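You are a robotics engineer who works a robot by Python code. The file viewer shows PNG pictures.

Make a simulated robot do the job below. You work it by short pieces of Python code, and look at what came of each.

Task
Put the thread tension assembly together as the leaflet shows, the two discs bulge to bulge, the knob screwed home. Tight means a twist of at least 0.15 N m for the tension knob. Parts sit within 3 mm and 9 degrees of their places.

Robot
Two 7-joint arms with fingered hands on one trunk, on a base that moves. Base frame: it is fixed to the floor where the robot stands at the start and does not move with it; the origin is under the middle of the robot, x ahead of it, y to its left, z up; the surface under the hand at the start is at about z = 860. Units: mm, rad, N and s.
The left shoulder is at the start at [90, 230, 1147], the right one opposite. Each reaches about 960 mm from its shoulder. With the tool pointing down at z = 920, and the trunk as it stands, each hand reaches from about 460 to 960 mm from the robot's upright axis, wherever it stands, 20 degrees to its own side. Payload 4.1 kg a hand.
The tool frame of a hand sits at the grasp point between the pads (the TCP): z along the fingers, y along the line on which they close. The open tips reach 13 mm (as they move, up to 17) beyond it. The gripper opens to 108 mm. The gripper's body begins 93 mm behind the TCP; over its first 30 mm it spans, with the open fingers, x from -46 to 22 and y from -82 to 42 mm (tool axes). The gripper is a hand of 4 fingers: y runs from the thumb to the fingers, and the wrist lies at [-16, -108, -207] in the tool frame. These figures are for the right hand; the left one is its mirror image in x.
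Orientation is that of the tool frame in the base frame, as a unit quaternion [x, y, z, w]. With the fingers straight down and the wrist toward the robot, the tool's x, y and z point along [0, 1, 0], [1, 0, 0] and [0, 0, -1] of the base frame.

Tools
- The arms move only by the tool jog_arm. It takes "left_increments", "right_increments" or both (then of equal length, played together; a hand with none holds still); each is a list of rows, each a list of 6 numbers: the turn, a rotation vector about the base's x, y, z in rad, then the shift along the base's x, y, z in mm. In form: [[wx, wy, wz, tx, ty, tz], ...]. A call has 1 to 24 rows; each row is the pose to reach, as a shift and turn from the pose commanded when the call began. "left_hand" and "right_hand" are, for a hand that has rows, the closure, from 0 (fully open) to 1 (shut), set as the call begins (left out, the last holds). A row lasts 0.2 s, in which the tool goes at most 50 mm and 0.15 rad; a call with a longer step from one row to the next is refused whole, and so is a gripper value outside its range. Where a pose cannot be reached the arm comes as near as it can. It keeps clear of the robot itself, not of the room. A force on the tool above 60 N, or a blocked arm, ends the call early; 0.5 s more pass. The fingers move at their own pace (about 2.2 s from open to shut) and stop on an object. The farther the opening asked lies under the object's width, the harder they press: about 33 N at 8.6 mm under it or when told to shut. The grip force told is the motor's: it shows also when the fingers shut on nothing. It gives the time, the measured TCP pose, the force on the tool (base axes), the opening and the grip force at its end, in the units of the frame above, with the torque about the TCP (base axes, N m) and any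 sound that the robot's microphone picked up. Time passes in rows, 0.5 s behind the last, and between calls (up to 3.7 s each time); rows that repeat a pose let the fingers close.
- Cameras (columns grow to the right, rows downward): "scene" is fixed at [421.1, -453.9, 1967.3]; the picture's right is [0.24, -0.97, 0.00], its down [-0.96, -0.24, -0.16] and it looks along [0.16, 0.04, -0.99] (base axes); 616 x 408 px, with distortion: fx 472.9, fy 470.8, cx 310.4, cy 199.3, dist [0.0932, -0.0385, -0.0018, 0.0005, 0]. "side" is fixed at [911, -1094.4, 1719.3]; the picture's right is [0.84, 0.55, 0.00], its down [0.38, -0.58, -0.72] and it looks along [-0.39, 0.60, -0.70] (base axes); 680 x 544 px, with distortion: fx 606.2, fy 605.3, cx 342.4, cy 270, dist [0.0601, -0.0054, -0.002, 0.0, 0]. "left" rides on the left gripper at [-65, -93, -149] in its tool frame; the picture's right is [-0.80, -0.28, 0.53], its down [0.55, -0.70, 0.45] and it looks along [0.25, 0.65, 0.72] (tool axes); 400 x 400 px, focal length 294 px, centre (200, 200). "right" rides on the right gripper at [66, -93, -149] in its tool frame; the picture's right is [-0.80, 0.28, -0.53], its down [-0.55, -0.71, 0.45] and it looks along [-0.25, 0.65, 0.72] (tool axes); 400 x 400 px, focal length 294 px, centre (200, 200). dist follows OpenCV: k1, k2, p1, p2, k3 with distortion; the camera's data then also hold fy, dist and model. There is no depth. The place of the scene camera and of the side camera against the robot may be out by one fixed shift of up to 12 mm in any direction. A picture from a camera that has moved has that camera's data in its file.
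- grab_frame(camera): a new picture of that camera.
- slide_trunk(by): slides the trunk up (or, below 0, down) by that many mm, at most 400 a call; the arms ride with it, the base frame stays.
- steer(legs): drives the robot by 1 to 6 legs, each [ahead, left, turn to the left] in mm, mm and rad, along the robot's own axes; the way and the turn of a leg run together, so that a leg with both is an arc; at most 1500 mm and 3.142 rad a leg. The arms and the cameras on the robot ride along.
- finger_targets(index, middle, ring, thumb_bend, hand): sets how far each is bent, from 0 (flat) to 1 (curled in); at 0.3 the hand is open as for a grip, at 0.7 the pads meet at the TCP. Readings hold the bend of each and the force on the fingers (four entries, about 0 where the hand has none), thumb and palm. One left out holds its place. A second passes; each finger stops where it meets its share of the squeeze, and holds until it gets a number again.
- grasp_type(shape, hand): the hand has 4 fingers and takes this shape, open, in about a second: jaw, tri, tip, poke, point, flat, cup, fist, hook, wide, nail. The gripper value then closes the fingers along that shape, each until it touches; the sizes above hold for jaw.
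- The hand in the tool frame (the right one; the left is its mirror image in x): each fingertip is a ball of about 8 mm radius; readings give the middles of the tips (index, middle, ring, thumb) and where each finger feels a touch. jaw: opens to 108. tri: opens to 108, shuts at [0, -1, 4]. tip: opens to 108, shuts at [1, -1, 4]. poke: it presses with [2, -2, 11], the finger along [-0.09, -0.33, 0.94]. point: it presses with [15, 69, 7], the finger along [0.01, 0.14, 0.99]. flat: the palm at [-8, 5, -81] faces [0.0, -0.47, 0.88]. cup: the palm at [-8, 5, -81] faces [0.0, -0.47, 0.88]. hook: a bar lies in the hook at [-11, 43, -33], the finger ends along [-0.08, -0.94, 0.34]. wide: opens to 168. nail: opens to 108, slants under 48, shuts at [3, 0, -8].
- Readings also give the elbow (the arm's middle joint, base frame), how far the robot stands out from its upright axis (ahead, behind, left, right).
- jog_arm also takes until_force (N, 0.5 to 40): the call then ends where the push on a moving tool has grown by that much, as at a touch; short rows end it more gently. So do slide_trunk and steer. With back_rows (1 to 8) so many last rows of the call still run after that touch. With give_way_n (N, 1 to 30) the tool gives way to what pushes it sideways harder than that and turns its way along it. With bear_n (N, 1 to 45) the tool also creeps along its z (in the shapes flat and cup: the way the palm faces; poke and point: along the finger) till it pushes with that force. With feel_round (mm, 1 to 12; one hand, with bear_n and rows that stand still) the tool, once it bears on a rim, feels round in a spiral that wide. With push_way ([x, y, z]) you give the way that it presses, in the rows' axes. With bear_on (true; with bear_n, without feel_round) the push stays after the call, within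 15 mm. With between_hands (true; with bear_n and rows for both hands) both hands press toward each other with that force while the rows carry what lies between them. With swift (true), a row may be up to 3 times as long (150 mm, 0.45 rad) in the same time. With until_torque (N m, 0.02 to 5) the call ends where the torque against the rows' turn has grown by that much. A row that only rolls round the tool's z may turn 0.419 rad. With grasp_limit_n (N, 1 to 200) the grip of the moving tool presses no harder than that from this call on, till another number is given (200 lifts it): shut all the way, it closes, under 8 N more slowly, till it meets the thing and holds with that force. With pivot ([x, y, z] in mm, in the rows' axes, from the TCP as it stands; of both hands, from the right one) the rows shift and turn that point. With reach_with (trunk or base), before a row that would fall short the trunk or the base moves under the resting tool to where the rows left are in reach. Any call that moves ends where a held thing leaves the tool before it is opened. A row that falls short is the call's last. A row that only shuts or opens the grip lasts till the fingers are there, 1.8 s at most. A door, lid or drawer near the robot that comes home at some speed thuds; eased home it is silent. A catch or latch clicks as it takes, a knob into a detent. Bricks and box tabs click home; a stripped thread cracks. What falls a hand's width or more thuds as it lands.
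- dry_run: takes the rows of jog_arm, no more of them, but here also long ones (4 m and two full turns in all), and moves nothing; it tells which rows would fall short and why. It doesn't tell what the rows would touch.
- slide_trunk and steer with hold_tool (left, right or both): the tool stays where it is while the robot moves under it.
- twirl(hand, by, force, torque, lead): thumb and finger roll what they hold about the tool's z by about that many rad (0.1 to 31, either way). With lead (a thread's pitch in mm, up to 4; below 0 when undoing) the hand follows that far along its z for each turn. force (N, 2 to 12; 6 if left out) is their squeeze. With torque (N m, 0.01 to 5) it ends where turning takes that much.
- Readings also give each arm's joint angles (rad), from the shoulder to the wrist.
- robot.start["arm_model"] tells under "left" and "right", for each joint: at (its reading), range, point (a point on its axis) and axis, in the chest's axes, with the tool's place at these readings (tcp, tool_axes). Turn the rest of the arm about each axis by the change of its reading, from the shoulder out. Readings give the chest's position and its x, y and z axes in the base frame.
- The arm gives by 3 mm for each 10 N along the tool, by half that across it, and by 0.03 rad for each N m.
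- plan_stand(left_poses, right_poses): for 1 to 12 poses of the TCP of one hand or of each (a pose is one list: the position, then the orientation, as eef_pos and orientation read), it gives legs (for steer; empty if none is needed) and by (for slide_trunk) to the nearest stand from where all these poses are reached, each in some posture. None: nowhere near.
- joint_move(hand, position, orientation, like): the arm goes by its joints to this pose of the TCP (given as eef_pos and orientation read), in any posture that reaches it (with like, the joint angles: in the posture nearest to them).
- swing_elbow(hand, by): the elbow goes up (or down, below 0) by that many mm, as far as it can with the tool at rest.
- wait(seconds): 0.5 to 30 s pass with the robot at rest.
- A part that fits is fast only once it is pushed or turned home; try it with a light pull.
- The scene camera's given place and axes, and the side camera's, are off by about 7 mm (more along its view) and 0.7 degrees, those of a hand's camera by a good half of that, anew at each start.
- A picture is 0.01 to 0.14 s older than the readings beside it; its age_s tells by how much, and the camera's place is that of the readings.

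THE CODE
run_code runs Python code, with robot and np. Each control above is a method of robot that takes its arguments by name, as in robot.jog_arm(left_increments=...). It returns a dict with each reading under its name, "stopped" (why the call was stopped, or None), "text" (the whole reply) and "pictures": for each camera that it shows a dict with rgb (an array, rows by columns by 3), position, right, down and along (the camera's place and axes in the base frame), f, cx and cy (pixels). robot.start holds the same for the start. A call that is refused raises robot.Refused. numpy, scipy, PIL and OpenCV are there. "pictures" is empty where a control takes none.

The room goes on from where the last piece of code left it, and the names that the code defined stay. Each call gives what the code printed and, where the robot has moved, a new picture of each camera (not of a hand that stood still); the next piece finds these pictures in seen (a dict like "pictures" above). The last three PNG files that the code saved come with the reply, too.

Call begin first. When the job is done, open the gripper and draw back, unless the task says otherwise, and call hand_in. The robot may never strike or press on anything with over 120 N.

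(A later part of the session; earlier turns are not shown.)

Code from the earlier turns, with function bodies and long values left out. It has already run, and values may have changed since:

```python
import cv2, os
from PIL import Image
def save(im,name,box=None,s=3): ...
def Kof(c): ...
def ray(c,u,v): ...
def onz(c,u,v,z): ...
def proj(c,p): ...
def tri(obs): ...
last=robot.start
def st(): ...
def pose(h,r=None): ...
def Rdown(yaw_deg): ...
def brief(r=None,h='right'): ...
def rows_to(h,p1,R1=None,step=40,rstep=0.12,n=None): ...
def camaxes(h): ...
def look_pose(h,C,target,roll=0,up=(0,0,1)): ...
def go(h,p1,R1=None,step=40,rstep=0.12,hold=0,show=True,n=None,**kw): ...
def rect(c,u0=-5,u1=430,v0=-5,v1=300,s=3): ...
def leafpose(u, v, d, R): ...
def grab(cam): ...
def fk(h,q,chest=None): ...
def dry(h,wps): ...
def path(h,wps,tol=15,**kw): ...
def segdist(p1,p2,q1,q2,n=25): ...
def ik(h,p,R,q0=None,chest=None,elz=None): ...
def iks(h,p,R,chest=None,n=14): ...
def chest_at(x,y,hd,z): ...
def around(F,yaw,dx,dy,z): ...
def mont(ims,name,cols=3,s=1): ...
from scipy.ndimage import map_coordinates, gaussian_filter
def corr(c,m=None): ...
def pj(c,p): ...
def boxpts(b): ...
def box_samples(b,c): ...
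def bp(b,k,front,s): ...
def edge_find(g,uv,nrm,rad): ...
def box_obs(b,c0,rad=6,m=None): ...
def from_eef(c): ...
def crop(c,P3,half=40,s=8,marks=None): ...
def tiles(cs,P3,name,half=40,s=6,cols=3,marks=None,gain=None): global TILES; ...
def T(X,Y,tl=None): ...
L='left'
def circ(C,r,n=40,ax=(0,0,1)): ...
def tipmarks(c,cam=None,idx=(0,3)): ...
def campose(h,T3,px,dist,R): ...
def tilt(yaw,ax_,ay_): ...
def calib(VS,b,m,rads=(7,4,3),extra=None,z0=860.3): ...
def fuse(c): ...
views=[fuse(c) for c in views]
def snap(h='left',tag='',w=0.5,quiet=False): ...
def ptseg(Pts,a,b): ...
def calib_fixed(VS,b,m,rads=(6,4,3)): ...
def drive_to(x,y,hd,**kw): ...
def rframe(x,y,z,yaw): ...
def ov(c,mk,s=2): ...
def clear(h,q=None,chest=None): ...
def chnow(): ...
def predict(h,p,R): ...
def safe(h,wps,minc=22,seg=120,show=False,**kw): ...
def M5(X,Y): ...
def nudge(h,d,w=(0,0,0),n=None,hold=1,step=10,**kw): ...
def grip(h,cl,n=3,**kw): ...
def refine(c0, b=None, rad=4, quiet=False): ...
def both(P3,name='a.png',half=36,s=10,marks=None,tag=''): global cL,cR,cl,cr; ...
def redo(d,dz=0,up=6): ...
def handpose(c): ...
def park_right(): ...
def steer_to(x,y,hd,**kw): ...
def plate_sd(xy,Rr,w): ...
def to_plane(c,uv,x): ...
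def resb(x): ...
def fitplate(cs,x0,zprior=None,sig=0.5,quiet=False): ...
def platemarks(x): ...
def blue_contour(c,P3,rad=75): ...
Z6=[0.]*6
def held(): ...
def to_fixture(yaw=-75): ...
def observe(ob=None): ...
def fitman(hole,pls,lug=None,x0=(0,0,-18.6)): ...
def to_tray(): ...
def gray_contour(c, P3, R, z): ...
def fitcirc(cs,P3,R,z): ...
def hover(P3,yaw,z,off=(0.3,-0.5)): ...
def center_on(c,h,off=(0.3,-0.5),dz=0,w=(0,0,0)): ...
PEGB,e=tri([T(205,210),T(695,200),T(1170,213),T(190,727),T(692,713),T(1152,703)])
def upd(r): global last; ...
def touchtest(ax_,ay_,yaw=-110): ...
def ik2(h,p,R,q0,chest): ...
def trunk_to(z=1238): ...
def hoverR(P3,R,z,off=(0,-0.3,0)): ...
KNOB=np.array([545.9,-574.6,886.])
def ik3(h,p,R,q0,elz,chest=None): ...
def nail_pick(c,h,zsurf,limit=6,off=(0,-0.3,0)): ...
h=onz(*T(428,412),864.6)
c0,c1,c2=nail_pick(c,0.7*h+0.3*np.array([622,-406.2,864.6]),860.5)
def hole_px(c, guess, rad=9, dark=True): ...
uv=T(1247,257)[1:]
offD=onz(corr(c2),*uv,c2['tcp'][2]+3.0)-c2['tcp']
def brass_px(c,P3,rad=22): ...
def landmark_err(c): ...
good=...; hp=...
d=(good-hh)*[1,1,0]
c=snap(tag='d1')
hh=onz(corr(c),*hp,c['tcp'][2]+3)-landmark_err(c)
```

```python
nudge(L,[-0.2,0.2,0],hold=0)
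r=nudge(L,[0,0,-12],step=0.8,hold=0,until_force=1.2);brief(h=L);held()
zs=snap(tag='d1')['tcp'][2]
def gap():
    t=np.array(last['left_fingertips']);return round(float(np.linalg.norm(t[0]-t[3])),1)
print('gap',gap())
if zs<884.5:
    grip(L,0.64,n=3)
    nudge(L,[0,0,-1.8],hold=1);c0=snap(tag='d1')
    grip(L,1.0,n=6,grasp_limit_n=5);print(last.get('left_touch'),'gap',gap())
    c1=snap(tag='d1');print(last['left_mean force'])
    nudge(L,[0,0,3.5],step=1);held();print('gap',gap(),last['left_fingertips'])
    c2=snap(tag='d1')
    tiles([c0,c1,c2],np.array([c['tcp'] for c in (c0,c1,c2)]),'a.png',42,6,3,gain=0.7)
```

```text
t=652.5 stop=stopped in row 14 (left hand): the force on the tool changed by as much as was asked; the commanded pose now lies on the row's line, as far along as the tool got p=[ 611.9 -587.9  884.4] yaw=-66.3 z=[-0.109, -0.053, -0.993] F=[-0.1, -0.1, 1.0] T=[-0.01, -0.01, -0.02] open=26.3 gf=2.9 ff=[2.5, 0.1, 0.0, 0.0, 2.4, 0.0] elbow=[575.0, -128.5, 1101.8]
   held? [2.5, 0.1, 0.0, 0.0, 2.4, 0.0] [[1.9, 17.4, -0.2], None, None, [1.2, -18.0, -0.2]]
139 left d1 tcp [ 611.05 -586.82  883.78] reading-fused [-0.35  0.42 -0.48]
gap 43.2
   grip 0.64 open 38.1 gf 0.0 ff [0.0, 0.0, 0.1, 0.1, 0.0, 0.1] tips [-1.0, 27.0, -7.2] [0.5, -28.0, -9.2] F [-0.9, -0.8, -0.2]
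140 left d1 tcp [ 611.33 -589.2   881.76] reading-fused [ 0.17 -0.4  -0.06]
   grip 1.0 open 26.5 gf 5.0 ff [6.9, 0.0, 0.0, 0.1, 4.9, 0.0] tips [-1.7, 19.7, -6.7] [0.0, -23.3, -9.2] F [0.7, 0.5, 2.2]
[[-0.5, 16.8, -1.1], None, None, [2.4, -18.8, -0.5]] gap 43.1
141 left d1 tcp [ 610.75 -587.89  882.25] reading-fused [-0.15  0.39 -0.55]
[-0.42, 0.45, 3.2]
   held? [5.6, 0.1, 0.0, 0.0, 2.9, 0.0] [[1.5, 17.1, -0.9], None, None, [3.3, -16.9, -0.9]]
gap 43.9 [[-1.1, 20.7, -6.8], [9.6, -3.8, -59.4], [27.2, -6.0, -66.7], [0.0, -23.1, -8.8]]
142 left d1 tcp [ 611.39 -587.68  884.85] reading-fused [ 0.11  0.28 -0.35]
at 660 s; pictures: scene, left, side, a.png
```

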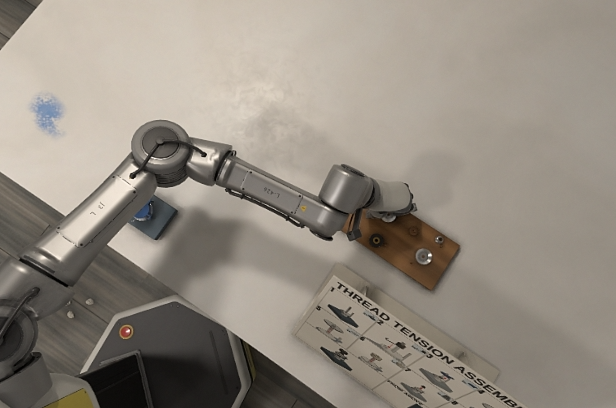

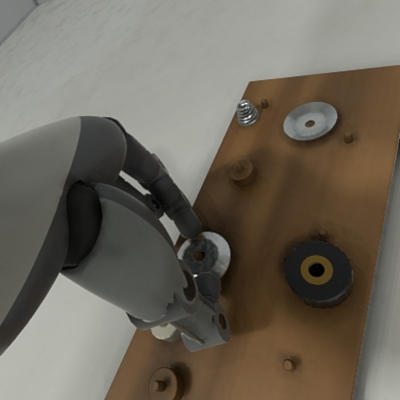

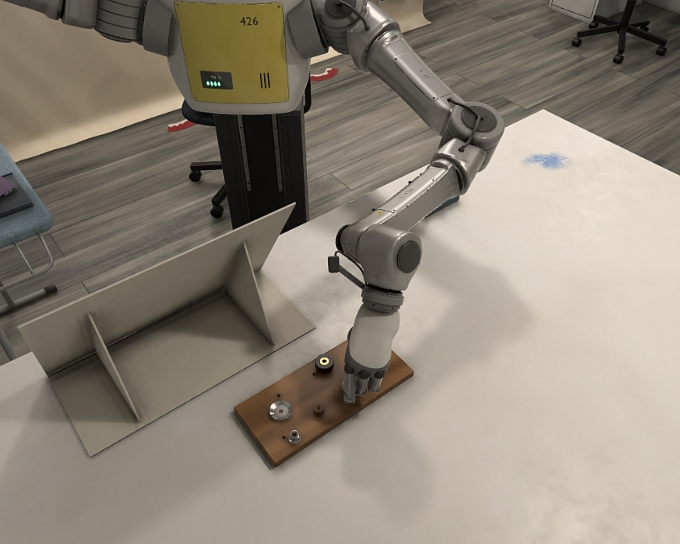

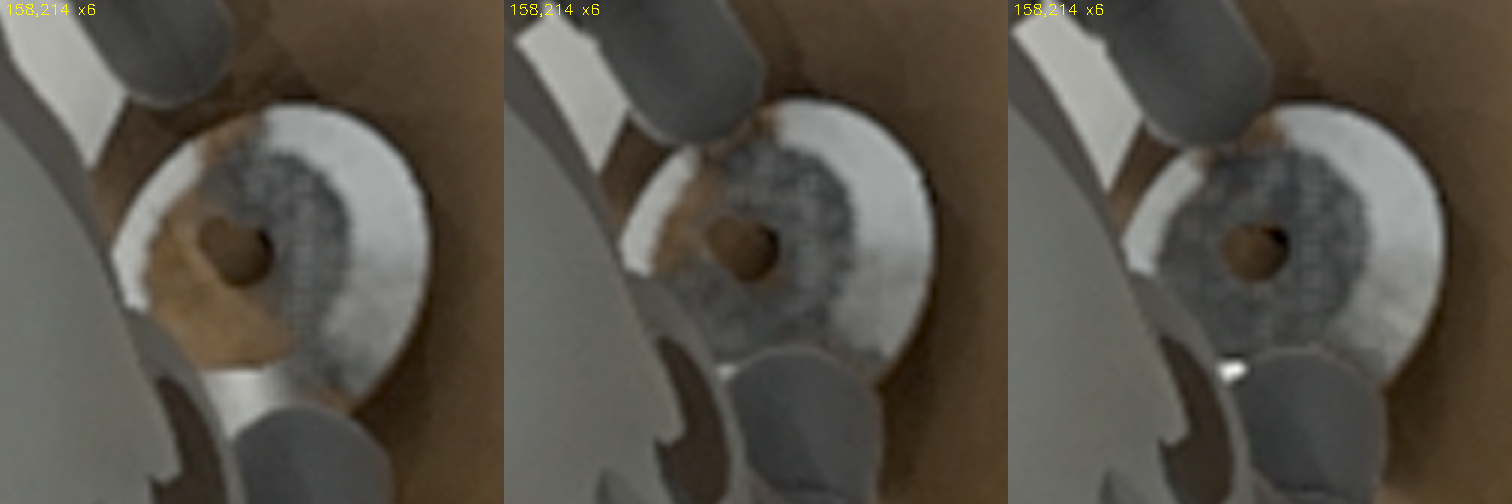

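```python
Rn=pose(L)[1]
nudge(L,Rn.apply([0,0.5,0])*[1,1,0]+[0,0,12],step=1.5);held();print(gap(),last['left_gripper_force'])
c0=snap(tag='d1',quiet=True)
nudge(L,[-30,70,0],step=8);held()
for k in range(2):
    rows=[[0,0,0,0,y,0] for y in (20,40,20,0,20,40,20,0)]+[[0,0,0,0,0,z] for z in (15,0,15,0)]+[[0,0,a,0,0,0] for a in (-.1,-.2,-.1,0)]
    r=upd(robot.jog_arm(left_increments=rows));
    if not held(): break
c1=snap(tag='d1',w=3,quiet=True);held();print(gap())
tiles([c0,c1],np.array([c['tcp'] for c in (c0,c1)]),'a.png',42,7,2,gain=0.7)
```

```text
held? [5.2, 0.1, 0.1, 0.0, 2.5, 0.0] [[-0.1, 17.5, -1.9], None, None, [2.1, -17.5, -0.4]]
42.9 3.1
   held? [5.3, 0.0, 0.0, 0.0, 2.5, 0.1] [[-0.2, 16.8, -0.9], None, None, [1.9, -17.4, 0.2]]
   held? [7.9, 0.0, 0.1, 0.1, 4.5, 0.0] [[0.0, 17.4, -0.9], None, None, [4.5, -17.3, 0.9]]
   held? [8.4, 0.0, 0.0, 0.0, 4.4, 0.1] [[-0.3, 16.7, -0.8], None, None, [4.2, -17.2, 0.6]]
   held? [8.4, 0.0, 0.0, 0.0, 4.2, 0.0] [[-0.9, 17.2, -0.9], None, None, [3.9, -17.2, -0.6]]
42.7
at 676 s; pictures: scene, left, side, a.png
```

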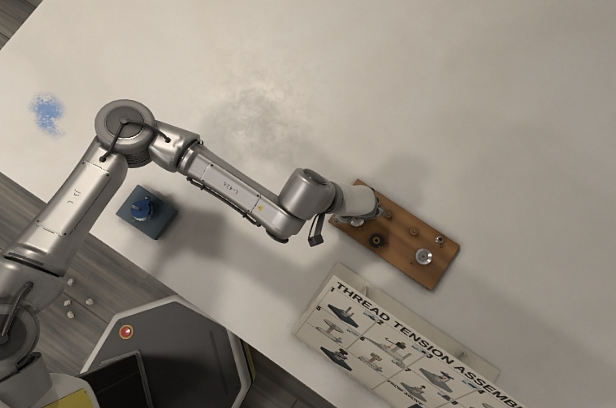

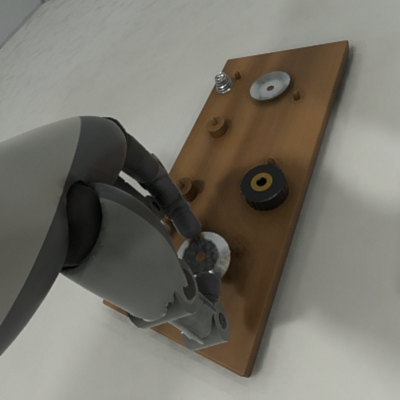

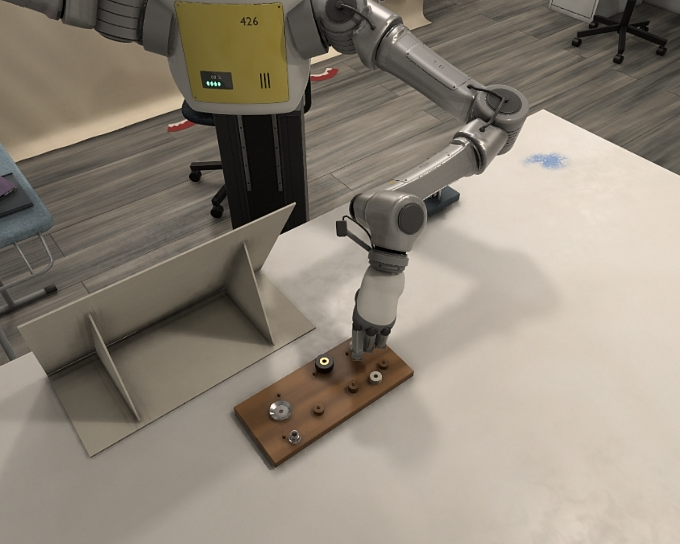

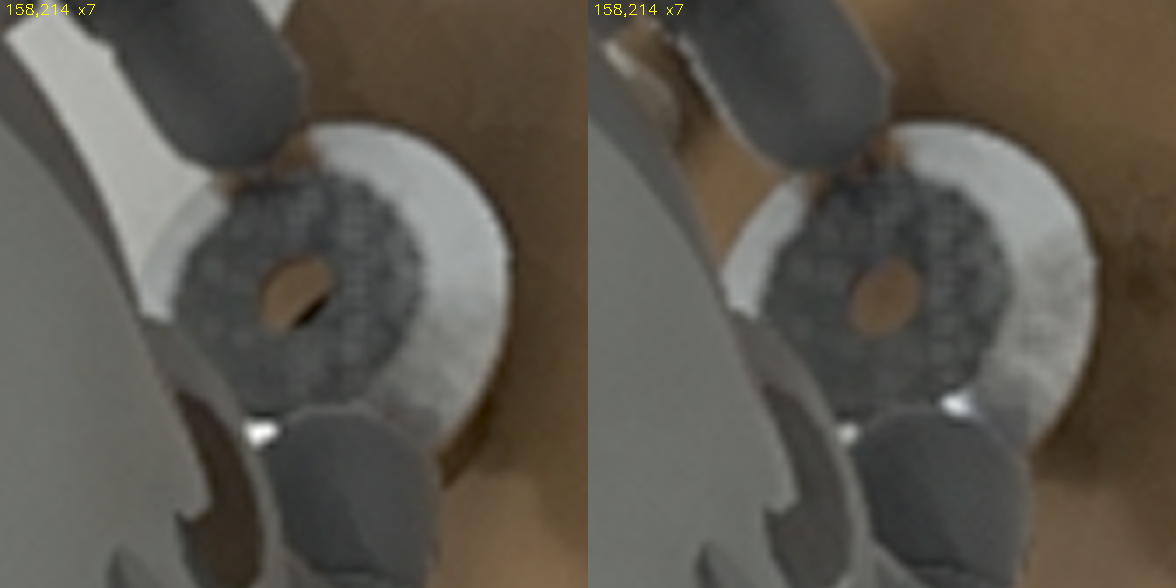

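```python
def onto_peg(hp,zhole=3.0):
    c=snap(tag='peg',quiet=True);off=onz(corr(c),*hp,c['tcp'][2]+zhole)-c['tcp']
    nudge(L,[0,0,898-c['tcp'][2]],step=4)
    nudge(L,(good-off-c['tcp'])*[1,1,0],step=7)
    nudge(L,[0,0,-5],step=1.2,hold=0,until_force=1.5)
    for k in range(3):
        c=snap(tag='peg',quiet=True);hh=onz(corr(c),*hp,c['tcp'][2]+zhole)-landmark_err(c);d=(good-hh)*[1,1,0];print('   to go',d,c['tcp'][2])
        if np.linalg.norm(d)<0.55: break
        nudge(L,d*0.8,hold=0)
    r=nudge(L,[0,0,-13],step=0.8,hold=0,until_force=1.2);brief(h=L);held()
    return snap(tag='peg')
c=onto_peg(T(886,296)[1:],3.7)
tiles([c],c['tcp'],'a.png',35,10,1,[PEGB],gain=0.7)
```

```text
to go [ 0.37 -0.84 -0.  ] 893.6047589954832
   to go [ 0.07 -0.75 -0.  ] 893.6088856188308
   to go [ 0.63  0.5  -0.  ] 893.9071048751878
t=685.2 stop=stopped in row 6 (left hand): the force on the tool changed by as much as was asked; the commanded pose now lies on the row's line, as far along as the tool got p=[ 615.3 -588.6  891.7] yaw=-65.9 z=[-0.109, -0.056, -0.993] F=[-1.0, -0.1, 0.5] T=[-0.03, -0.02, 0.0] open=25.0 gf=4.8 ff=[8.2, 0.0, 0.1, 0.0, 4.4, 0.0] elbow=[576.3, -124.0, 1105.2]
   held? [8.2, 0.0, 0.1, 0.0, 4.4, 0.0] [[0.4, 16.4, -1.8], None, None, [4.3, -16.7, -0.4]]
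149 left peg tcp [ 615.21 -587.78  890.45] reading-fused [-0.51  0.38  0.05]
at 686 s; pictures: scene, left, side, a.png
```

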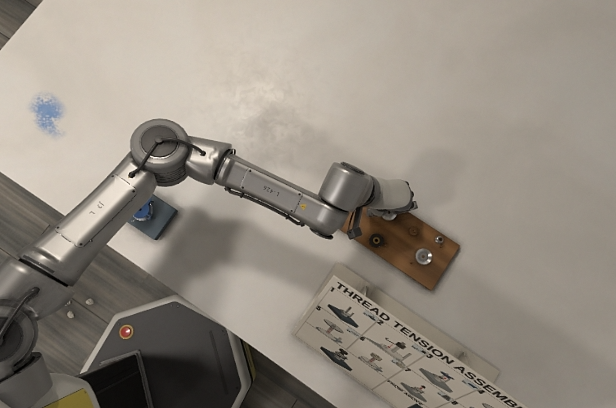

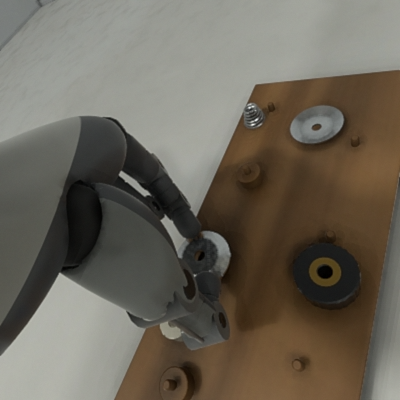

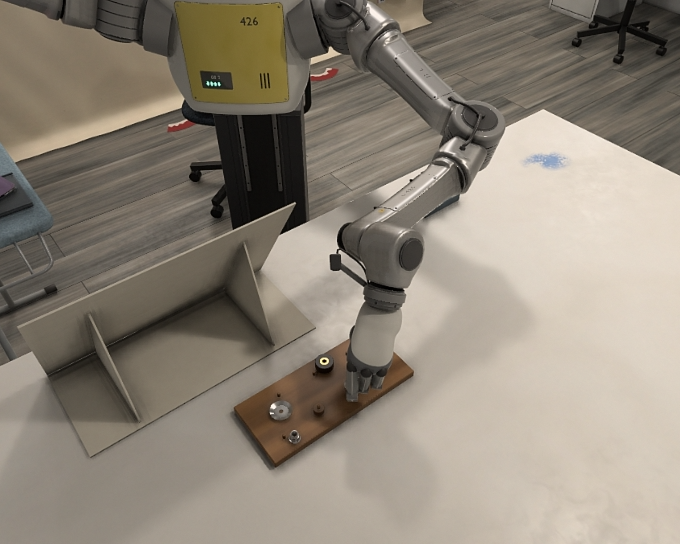

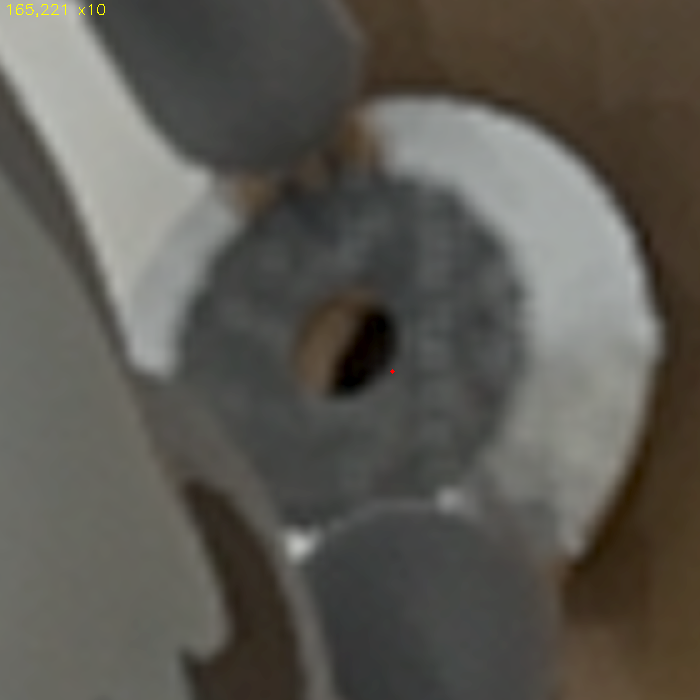

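```python
hp=T(345,343)[1:]
hh=onz(corr(c),*hp,c['tcp'][2]+3.7);print(hh-PEGB,landmark_err(c),brass_px(c,KNOB,19),proj(corr(c),KNOB))
v=views[138];print(onz(corr(v),165+34.2-.5,221+35.8-.5,v['tcp'][2]+3)-PEGB,landmark_err(v))
tiles([views[138],c],KNOB,'a.png',35,8,2,[circ(KNOB,7.8)])
```

```text
[ 1.52 -0.56  3.48] [-0.4  -0.16  0.  ] [324.64 271.44] [323.85 271.8 ]
[-1.1  -0.72  4.22] [-1.03  0.44  0.  ]
at 686 s; pictures: a.png
```

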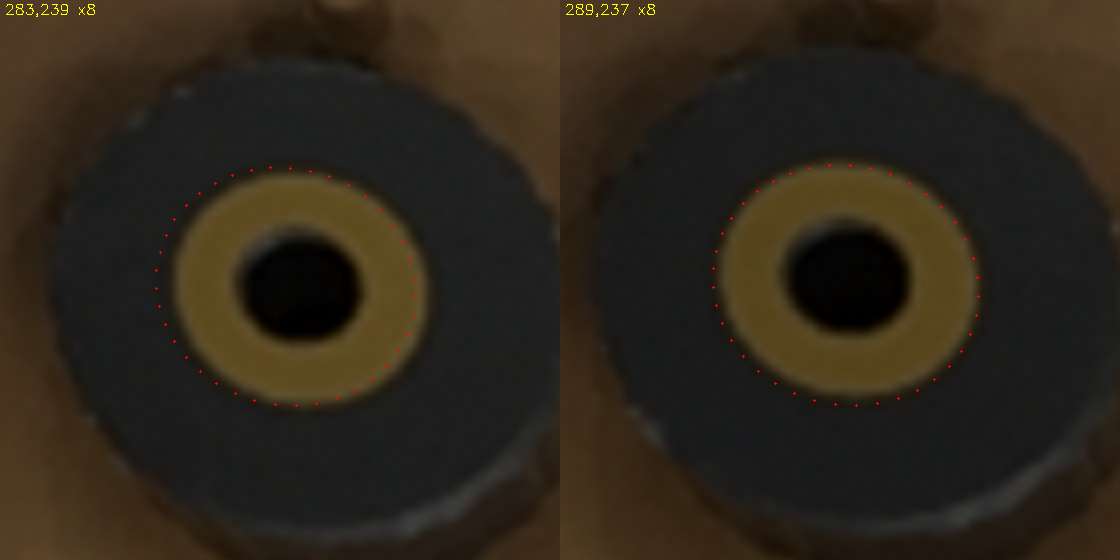

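```python
c=snap(tag='resume')
print(last['text'][:3000])
tiles([c],c['tcp'],'a.png',70,7,1)
Image.fromarray(cv2.resize(c['rgb'],None,fx=2,fy=2,interpolation=cv2.INTER_CUBIC)).save('b.png')
```

```text
150 left resume tcp [ 614.59 -587.69  890.44] reading-fused [-0.59  0.69  0.06]
time: 686.2
left_eef_pos: [614.0, -587.0, 890.5]
left_orientation: [0.976, 0.208, -0.059, 0.016]
left_force: [-0.2, 0.6, -0.3]
left_mean force: [0.04, -0.16, -0.1]
left_torque: [-0.01, 0.02, -0.01]
left_opening: 25.0
left_gripper_force: 5.2
left_shape: nail
left_bend: [0.7, 0.99, 1.0, 0.27]
left_finger forces: [8.1, 0.1, 0.0, 0.1, 4.4, 0.0]
left_fingertips: [[-2.6, 19.9, -8.1], [9.4, -2.9, -60.9], [26.4, -5.0, -69.6], [0.0, -22.7, -8.1]]
left_touch: [[-0.6, 17.3, -0.7], -, -, [4.3, -17.2, 0.0]]
left_joint angles: [1.016, 0.906, -1.042, 1.501, 0.979, -0.92, 0.775]
left_elbow: [577.4, -126.0, 1101.8]
right_eef_pos: [53.6, -676.2, 1324.5]
right_orientation: [0.916, 0.401, 0.0, 0.001]
right_force: [0.2, 0.0, 0.1]
right_mean force: [0.06, 0.22, -0.08]
right_torque: [0.01, 0.03, -0.05]
right_opening: 5.8
right_gripper_force: 0.1
right_shape: jaw
right_bend: [0.69, 0.69, 0.68, 0.68]
right_finger forces: [0.0, 0.1, 0.1, 0.1, 0.0, 0.0]
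right_fingertips: [[8.0, 9.1, 4.3], [-10.3, 10.0, 3.5], [-27.3, 12.2, 0.1], [1.5, -11.6, 2.9]]
right_joint angles: [1.838, 1.463, -1.047, 2.023, 1.752, -1.473, 0.801]
right_elbow: [-342.8, -560.7, 1376.1]
trunk travel left (down, up): [-696.0, 244.0]
robot x, y, heading: [-28.3, -58.9, -1.007]
stands out: [850.0, 289.0, 547.0, 609.0]
chest position: [-20.1, -62.3, 1188.1]
chest axes: [[0.5332, -0.846, -0.0042], [0.846, 0.5332, 0.0002], [0.0021, -0.0037, 1.0]]
at 686 s; pictures: scene, side, a.png, b.png
```

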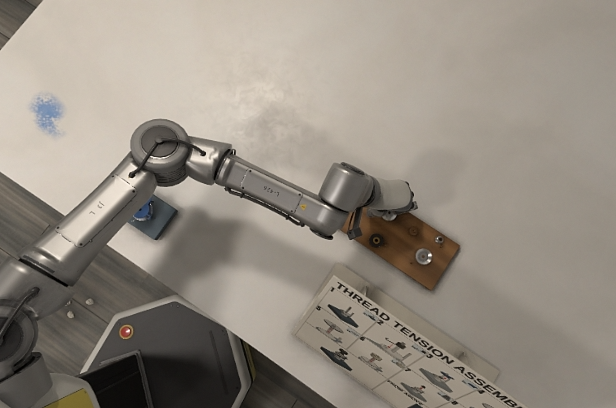

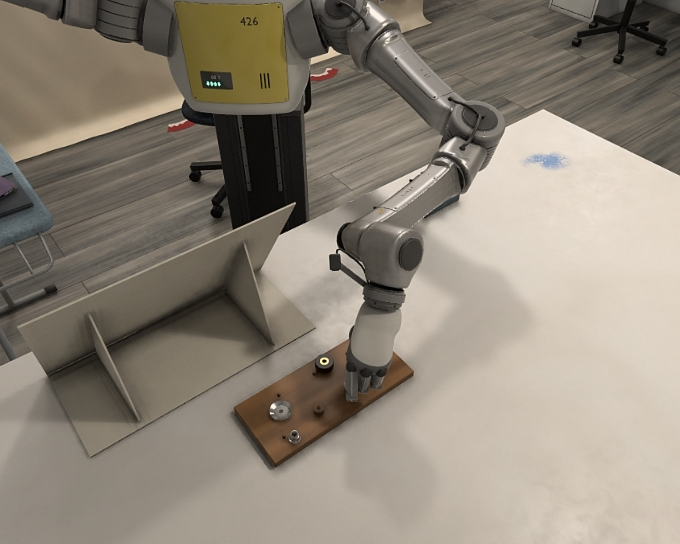

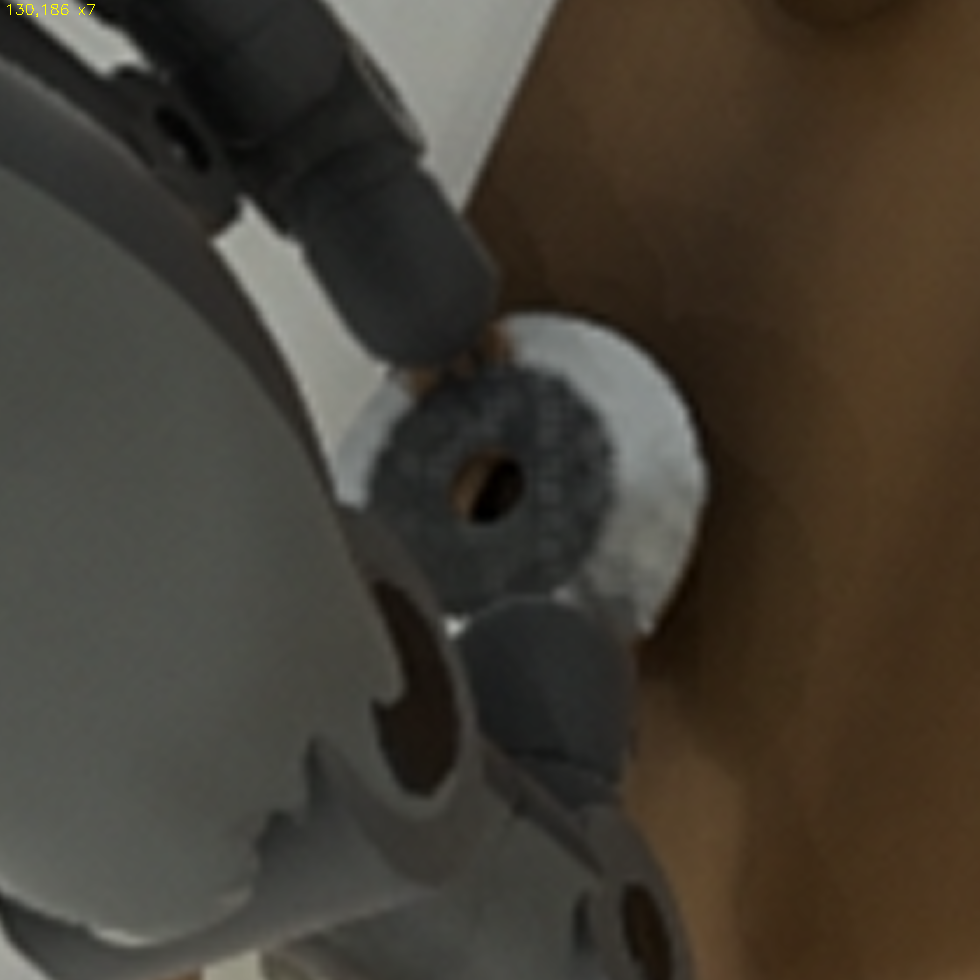

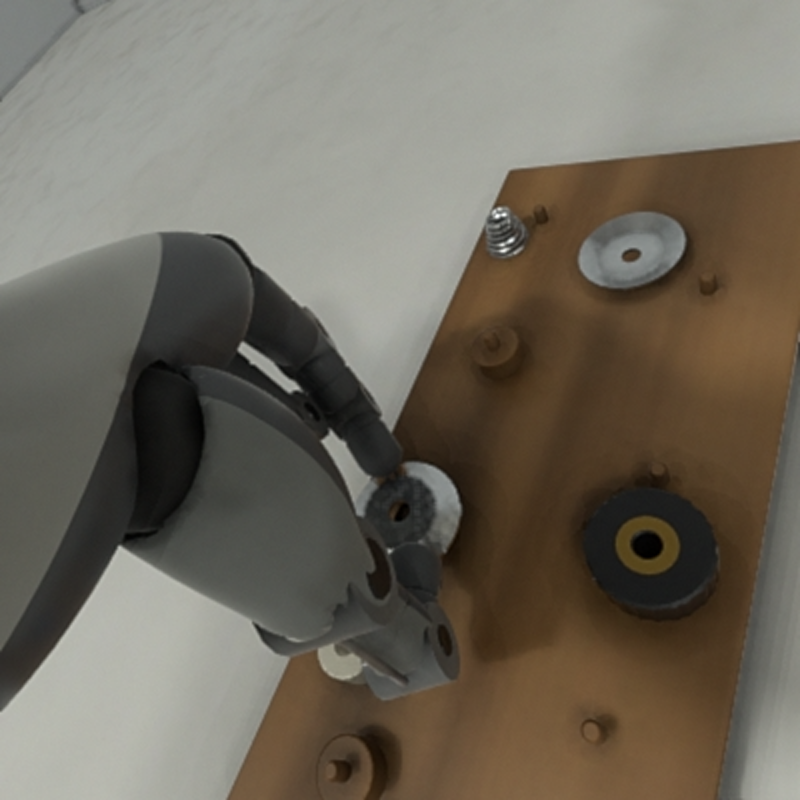

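```python
hp=(199,254.8)
nudge(L,[0,0,1.5],hold=0)
for k in range(4):
    c=snap(tag='peg',quiet=True);hh=onz(corr(c),*hp,c['tcp'][2]+3.7)-landmark_err(c);d=(good-hh)*[1,1,0];print('   to go',d,c['tcp'],landmark_err(c))
    if np.linalg.norm(d)<0.55: break
    nudge(L,d*0.9,hold=0)
r=nudge(L,[0,0,-11],step=0.8,hold=0,until_force=1.2);brief(h=L);held()
c=snap(tag='peg');tiles([c],c['tcp'],'a.png',60,7,1)
```

```text
to go [-1.42  0.35 -0.  ] [ 613.68 -587.95  892.29] [-0.86  0.4   0.  ]
   to go [ 0.19  0.6  -0.  ] [ 612.2  -588.39  892.57] [-0.73  0.21  0.  ]
   to go [-1.05  0.6  -0.  ] [ 613.57 -588.95  891.08] [-0.6  -0.35  0.  ]
   to go [ 0.52  0.11 -0.  ] [ 613.17 -587.82  892.51] [0.58 0.29 0.  ]
t=693.3 stop=stopped in row 13 (left hand): the force on the tool changed by as much as was asked; the commanded pose now lies on the row's line, as far along as the tool got p=[ 611.8 -587.1  884.2] yaw=-65.9 z=[-0.109, -0.056, -0.993] F=[0.1, -0.5, -0.7] T=[0.03, -0.01, 0.01] open=25.0 gf=5.2 ff=[9.8, 0.1, 0.0, 0.0, 4.4, 0.0] elbow=[574.7, -126.8, 1099.3]
   held? [9.8, 0.1, 0.0, 0.0, 4.4, 0.0] [[0.7, 17.0, -1.5], None, None, [4.1, -16.4, -0.2]]
155 left peg tcp [ 612.69 -587.75  883.37] reading-fused [-0.89  0.65  0.83]
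at 694 s; pictures: scene, left, side, a.png
```

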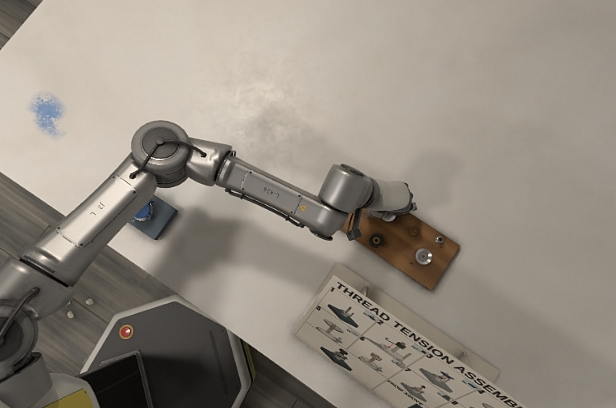

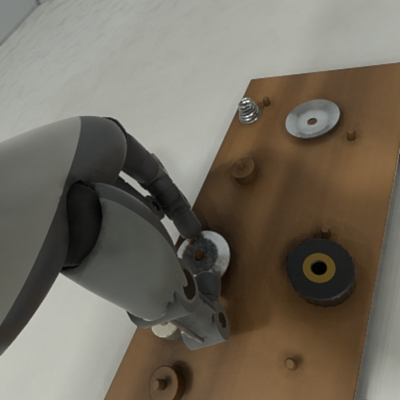

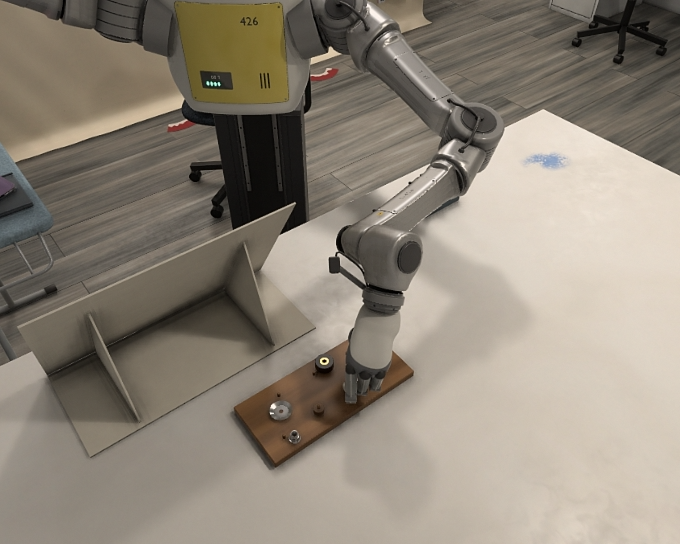

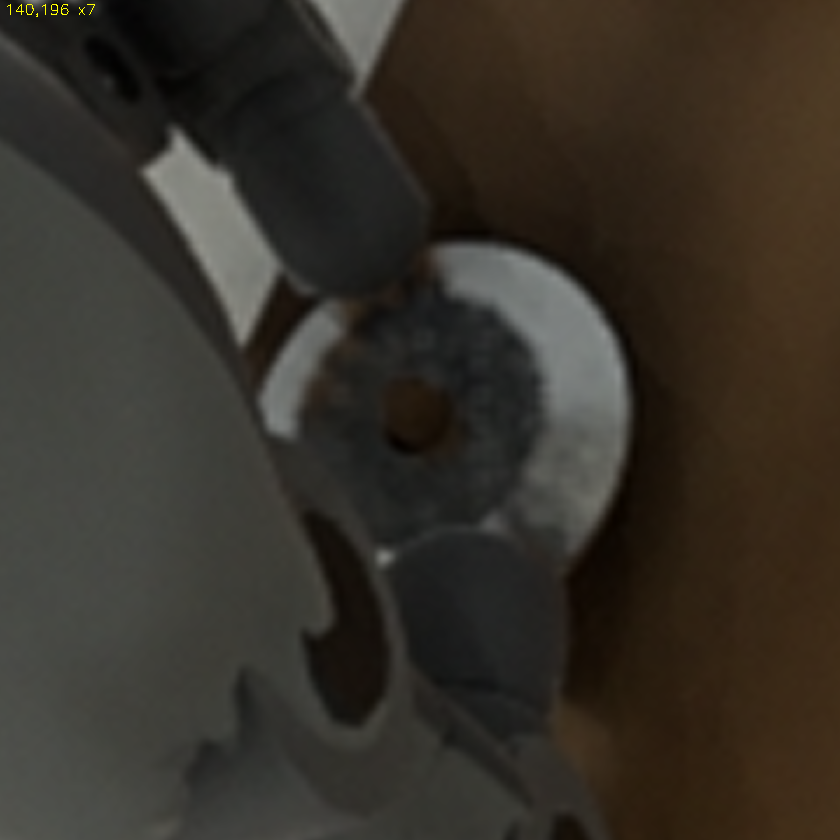

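```python
grip(L,0.64,n=4)
c0=snap(tag='regrip')
p,R=pose(L)
nudge(L,[0,0,-1.6],w=R.apply([np.radians(-1.5),0,0]),n=2,hold=1)
c1=snap(tag='regrip');print(last['left_finger forces'],last.get('left_touch'))
grip(L,1.0,n=9,grasp_limit_n=5);held()
c2=snap(tag='regrip');held();print(last['left_mean force'],last['left_fingertips'])
tiles([c0,c1,c2],np.array([c['tcp'] for c in (c0,c1,c2)]),'a.png',50,5,3)
```

```text
grip 0.64 open 38.7 gf 0.0 ff [0.0, 0.0, 0.1, 0.1, 0.0, 0.0] tips [-0.9, 27.0, -7.9] [1.0, -27.7, -9.9] F [-0.5, -0.4, 0.1]
156 left regrip tcp [ 612.8  -587.8   883.12] reading-fused [-0.9   0.7   0.88]
157 left regrip tcp [ 611.59 -588.51  883.39] reading-fused [-0.69  0.41 -0.79]
[0.0, 0.0, 0.0, 0.0, 0.0, 0.1] None
   grip 1.0 open 26.0 gf 4.9 ff [4.9, 0.1, 0.0, 0.0, 5.5, 0.0] tips [-2.5, 20.9, -6.5] [-0.6, -23.6, -9.3] F [0.1, 0.2, 2.6]
   held? [4.9, 0.1, 0.0, 0.0, 5.5, 0.0] [[3.3, 18.1, -0.3], None, None, [3.3, -16.3, -1.3]]
158 left regrip tcp [ 611.8  -588.14  883.68] reading-fused [-0.5   0.74 -0.98]
   held? [5.0, 0.0, 0.1, 0.0, 5.5, 0.0] [[3.6, 17.8, 0.3], None, None, [2.7, -17.3, -1.0]]
[-0.43, -0.13, 2.45] [[-2.5, 20.9, -6.5], [9.2, -3.2, -60.7], [26.6, -6.2, -68.4], [-1.1, -22.3, -8.7]]
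at 701 s; pictures: scene, side, a.png
```

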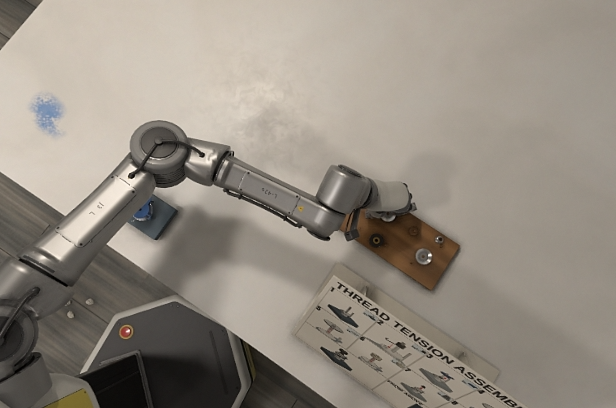

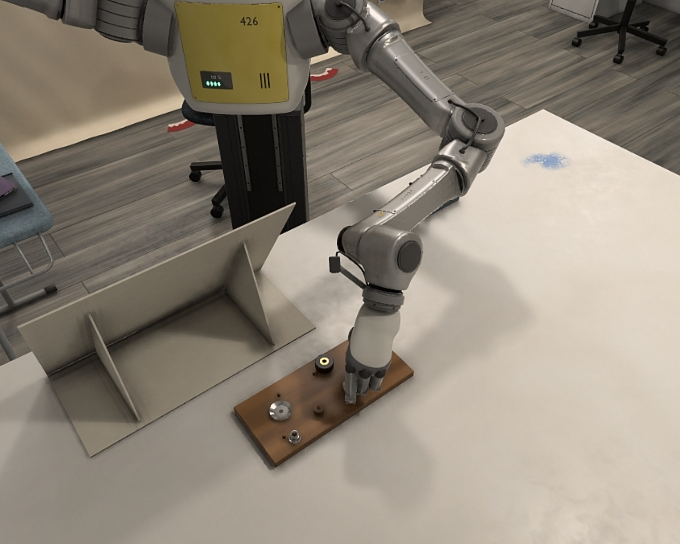

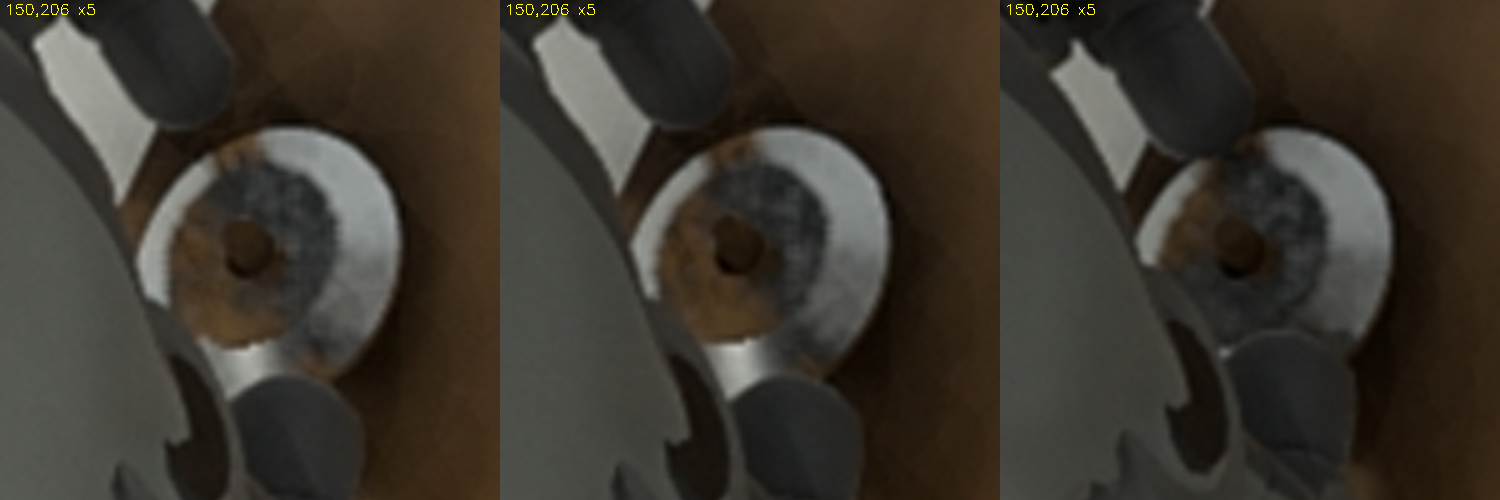

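```python
nudge(L,[0,0,1.5],n=3,hold=2);held();print(last['left_mean force'],last['left_fingertips'])
c0=snap(tag='regrip');held()
nudge(L,[0,0,2],n=3,hold=2);held();print(last['left_mean force'],last['left_fingertips'])
c1=snap(tag='regrip');held()
tiles([c0,c1],np.array([c['tcp'] for c in (c0,c1)]),'a.png',50,6,2)
```

```text
held? [5.3, 0.1, 0.0, 0.0, 4.8, 0.0] [[2.9, 18.0, 0.1], None, None, [4.6, -16.9, -1.3]]
[-0.2, -1.06, 0.32] [[-2.5, 20.9, -6.5], [9.2, -3.2, -60.7], [27.2, -6.4, -69.4], [0.0, -21.6, -7.8]]
159 left regrip tcp [ 612.21 -586.43  882.55] reading-fused [ 0.39 -0.47  0.25]
   held? [5.6, 0.1, 0.1, 0.0, 5.3, 0.1] [[3.4, 17.2, 0.1], None, None, [3.5, -16.9, -1.5]]
   held? [4.5, 0.0, 0.0, 0.0, 4.5, 0.0] [[3.2, 18.0, 0.3], None, None, [4.8, -16.7, 0.0]]
[-0.28, -0.11, 0.26] [[-2.5, 20.9, -6.5], [9.2, -3.2, -60.7], [26.6, -5.0, -69.6], [0.1, -21.8, -8.2]]
160 left regrip tcp [ 613.   -587.9   884.13] reading-fused [-0.5   0.2  -0.23]
   held? [5.0, 0.0, 0.0, 0.0, 5.1, 0.1] [[2.9, 17.8, 0.1], None, None, [5.1, -16.9, -0.1]]
at 705 s; pictures: scene, side, a.png
```

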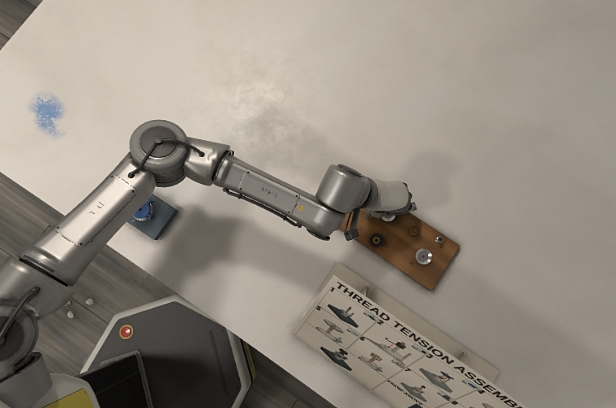

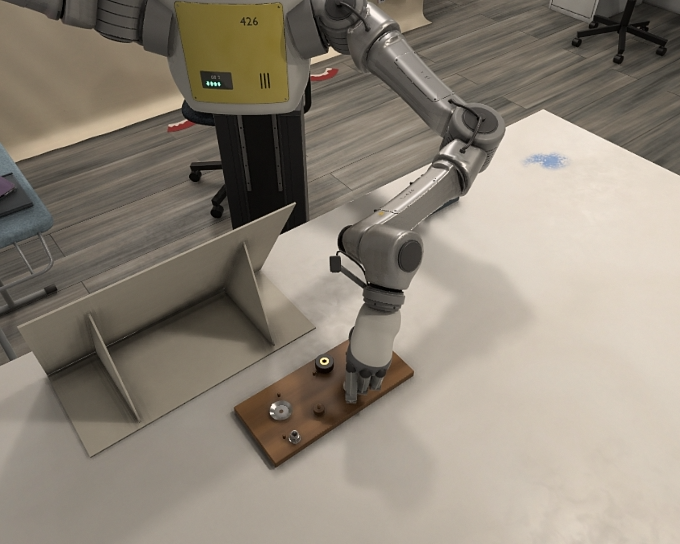

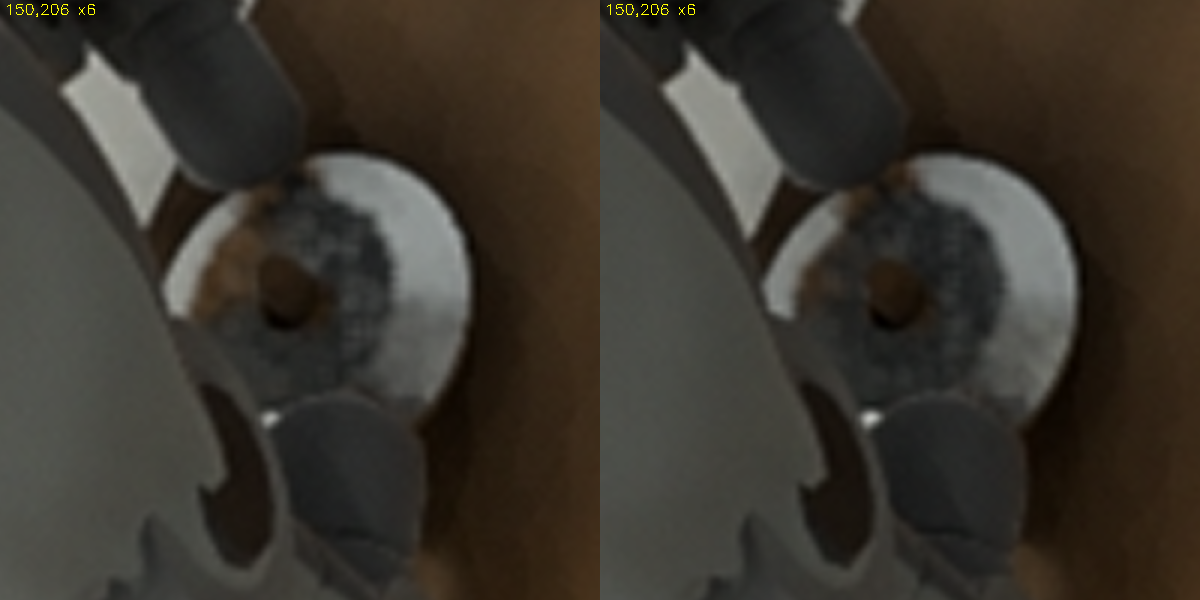

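```python
nudge(L,[0,0,-3],step=0.8,hold=0,until_force=1.0);brief(h=L)
grip(L,0.64,n=4)
c0=snap(tag='regrip')
p,R=pose(L)
print('hole in tool',c0['R'].inv().apply(onz(corr(c0),199,254.8,c0['tcp'][2]+3.7)-c0['tcp']))
nudge(L,[0,0,-3.0],n=3,hold=1,until_force=1.5)
c1=snap(tag='regrip');print(last['left_finger forces'],last.get('left_touch'))
grip(L,1.0,n=9,grasp_limit_n=5);held()
c2=snap(tag='regrip');held();print(last['left_mean force'],last['left_fingertips'])
tiles([c0,c1,c2],np.array([c['tcp'] for c in (c0,c1,c2)]),'a.png',50,5,3)
```

```text
t=705.7 stop=stopped in row 2 (left hand): the force on the tool changed by as much as was asked; the commanded pose now lies on the row's line, as far along as the tool got p=[ 612.4 -587.5  884. ] yaw=-66.1 z=[-0.1, -0.076, -0.992] F=[0.1, -0.5, -0.6] T=[0.01, 0.03, -0.01] open=25.2 gf=5.5 ff=[4.7, 0.0, 0.1, 0.1, 4.4, 0.1] elbow=[578.6, -121.0, 1095.3]
   grip 0.64 open 38.5 gf 0.2 ff [0.1, 0.1, 0.0, 0.1, 0.0, 0.1] tips [-0.8, 26.7, -7.5] [0.4, -28.9, -8.5] F [0.3, 0.7, 0.1]
161 left regrip tcp [ 612.99 -587.51  884.18] reading-fused [-0.49  0.21 -0.18]
hole in tool [-1.25 -1.44 -3.62]
162 left regrip tcp [ 612.61 -587.22  880.37] reading-fused [-0.11  0.42  0.53]
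[0.1, 0.0, 0.1, 0.0, 0.0, 0.1] None
   grip 1.0 open 27.3 gf 4.6 ff [6.4, 0.1, 0.0, 0.0, 6.6, 0.0] tips [-2.7, 20.8, -8.0] [0.6, -20.7, -9.0] F [0.3, -0.2, 2.7]
   held? [6.4, 0.1, 0.0, 0.0, 6.6, 0.0] [[-0.1, 17.8, -2.6], None, None, [-1.9, -16.8, -2.5]]
163 left regrip tcp [ 612.41 -587.83  882.43] reading-fused [0.19 0.93 0.17]
   held? [6.5, 0.1, 0.0, 0.0, 6.6, 0.0] [[-0.6, 18.8, -2.0], None, None, [-1.1, -16.6, -2.0]]
[0.45, 0.34, 2.75] [[-2.7, 20.8, -8.0], [9.0, -2.9, -60.9], [27.1, -5.7, -68.7], [0.6, -20.7, -9.0]]
at 713 s; pictures: scene, side, a.png
```

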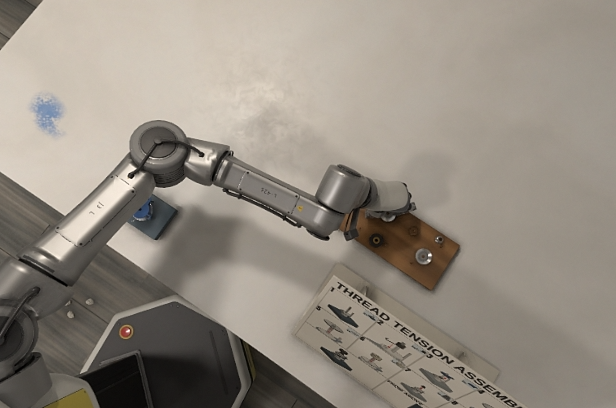

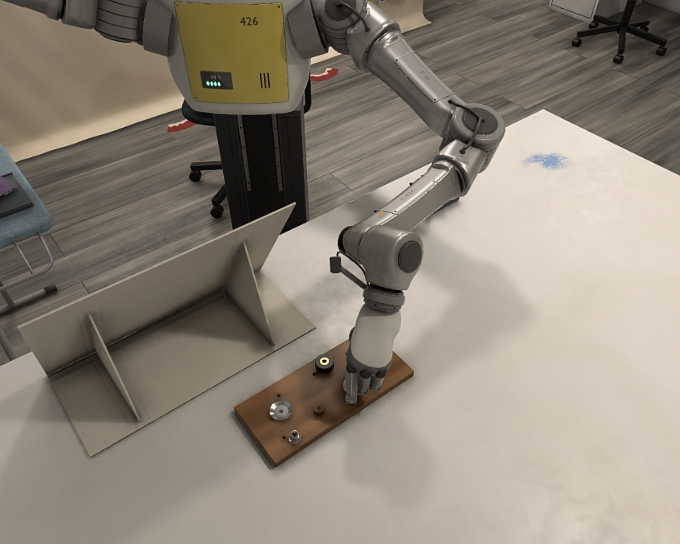

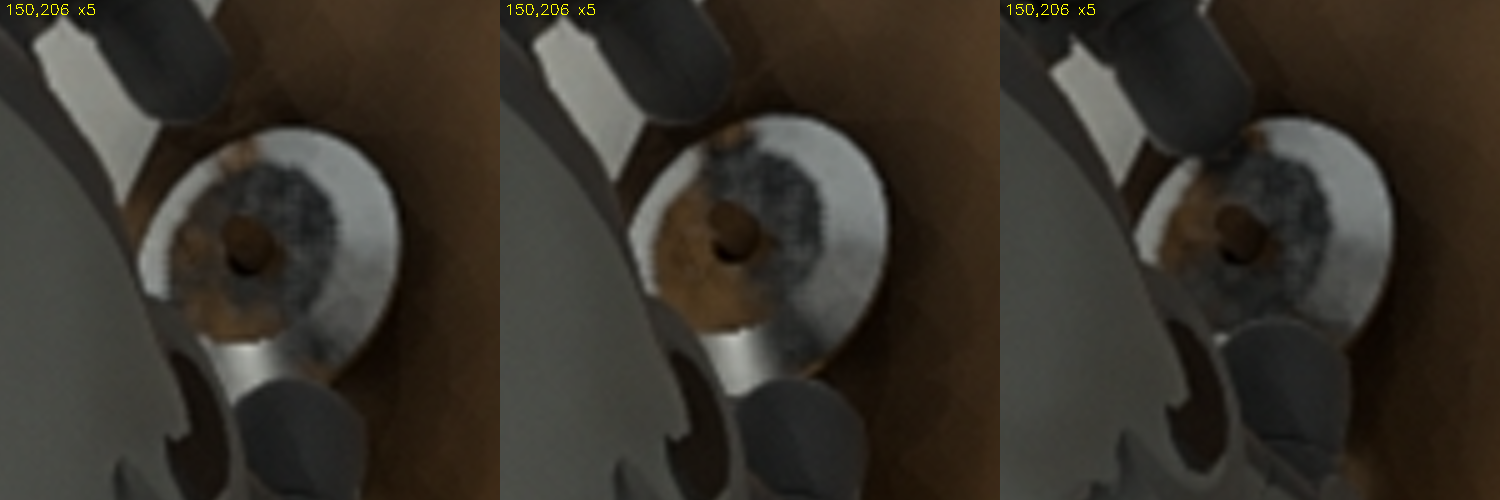

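```python
nudge(L,[0,0,2],n=3,hold=2);held();print(last['left_mean force'],last['left_fingertips'])
c0=snap(tag='regrip');held()
nudge(L,[0,0,3],n=3,hold=2);held();print(last['left_mean force'],last['left_fingertips'])
c1=snap(tag='regrip');held()
tiles([c0,c1],np.array([c['tcp'] for c in (c0,c1)]),'a.png',50,6,2)
```

```text
held? [6.6, 0.0, 0.0, 0.1, 6.5, 0.1] [[1.0, 18.1, -2.0], None, None, [-0.3, -16.7, -1.9]]
[0.02, -0.48, 0.17] [[-2.0, 20.9, -6.5], [9.0, -2.9, -60.9], [27.1, -5.7, -68.7], [-0.1, -22.1, -9.2]]
164 left regrip tcp [ 613.31 -587.57  882.42] reading-fused [ 0.19 -0.13  0.08]
   held? [6.7, 0.0, 0.1, 0.1, 6.6, 0.0] [[1.2, 18.0, -0.3], None, None, [-1.9, -16.4, -2.0]]
   held? [6.6, 0.0, 0.0, 0.0, 6.4, 0.0] [[0.9, 17.3, -0.1], None, None, [-0.7, -17.0, -1.9]]
[0.17, 0.22, -0.1] [[-2.0, 20.9, -6.5], [9.0, -2.9, -60.9], [27.1, -5.7, -68.7], [-0.1, -22.1, -9.2]]
165 left regrip tcp [ 612.7  -587.17  886.16] reading-fused [-0.    0.07  0.94]
   held? [6.7, 0.0, 0.1, 0.0, 6.5, 0.1] [[1.0, 18.1, -1.6], None, None, [-1.4, -17.4, -2.4]]
at 716 s; pictures: scene, left, side, a.png
```

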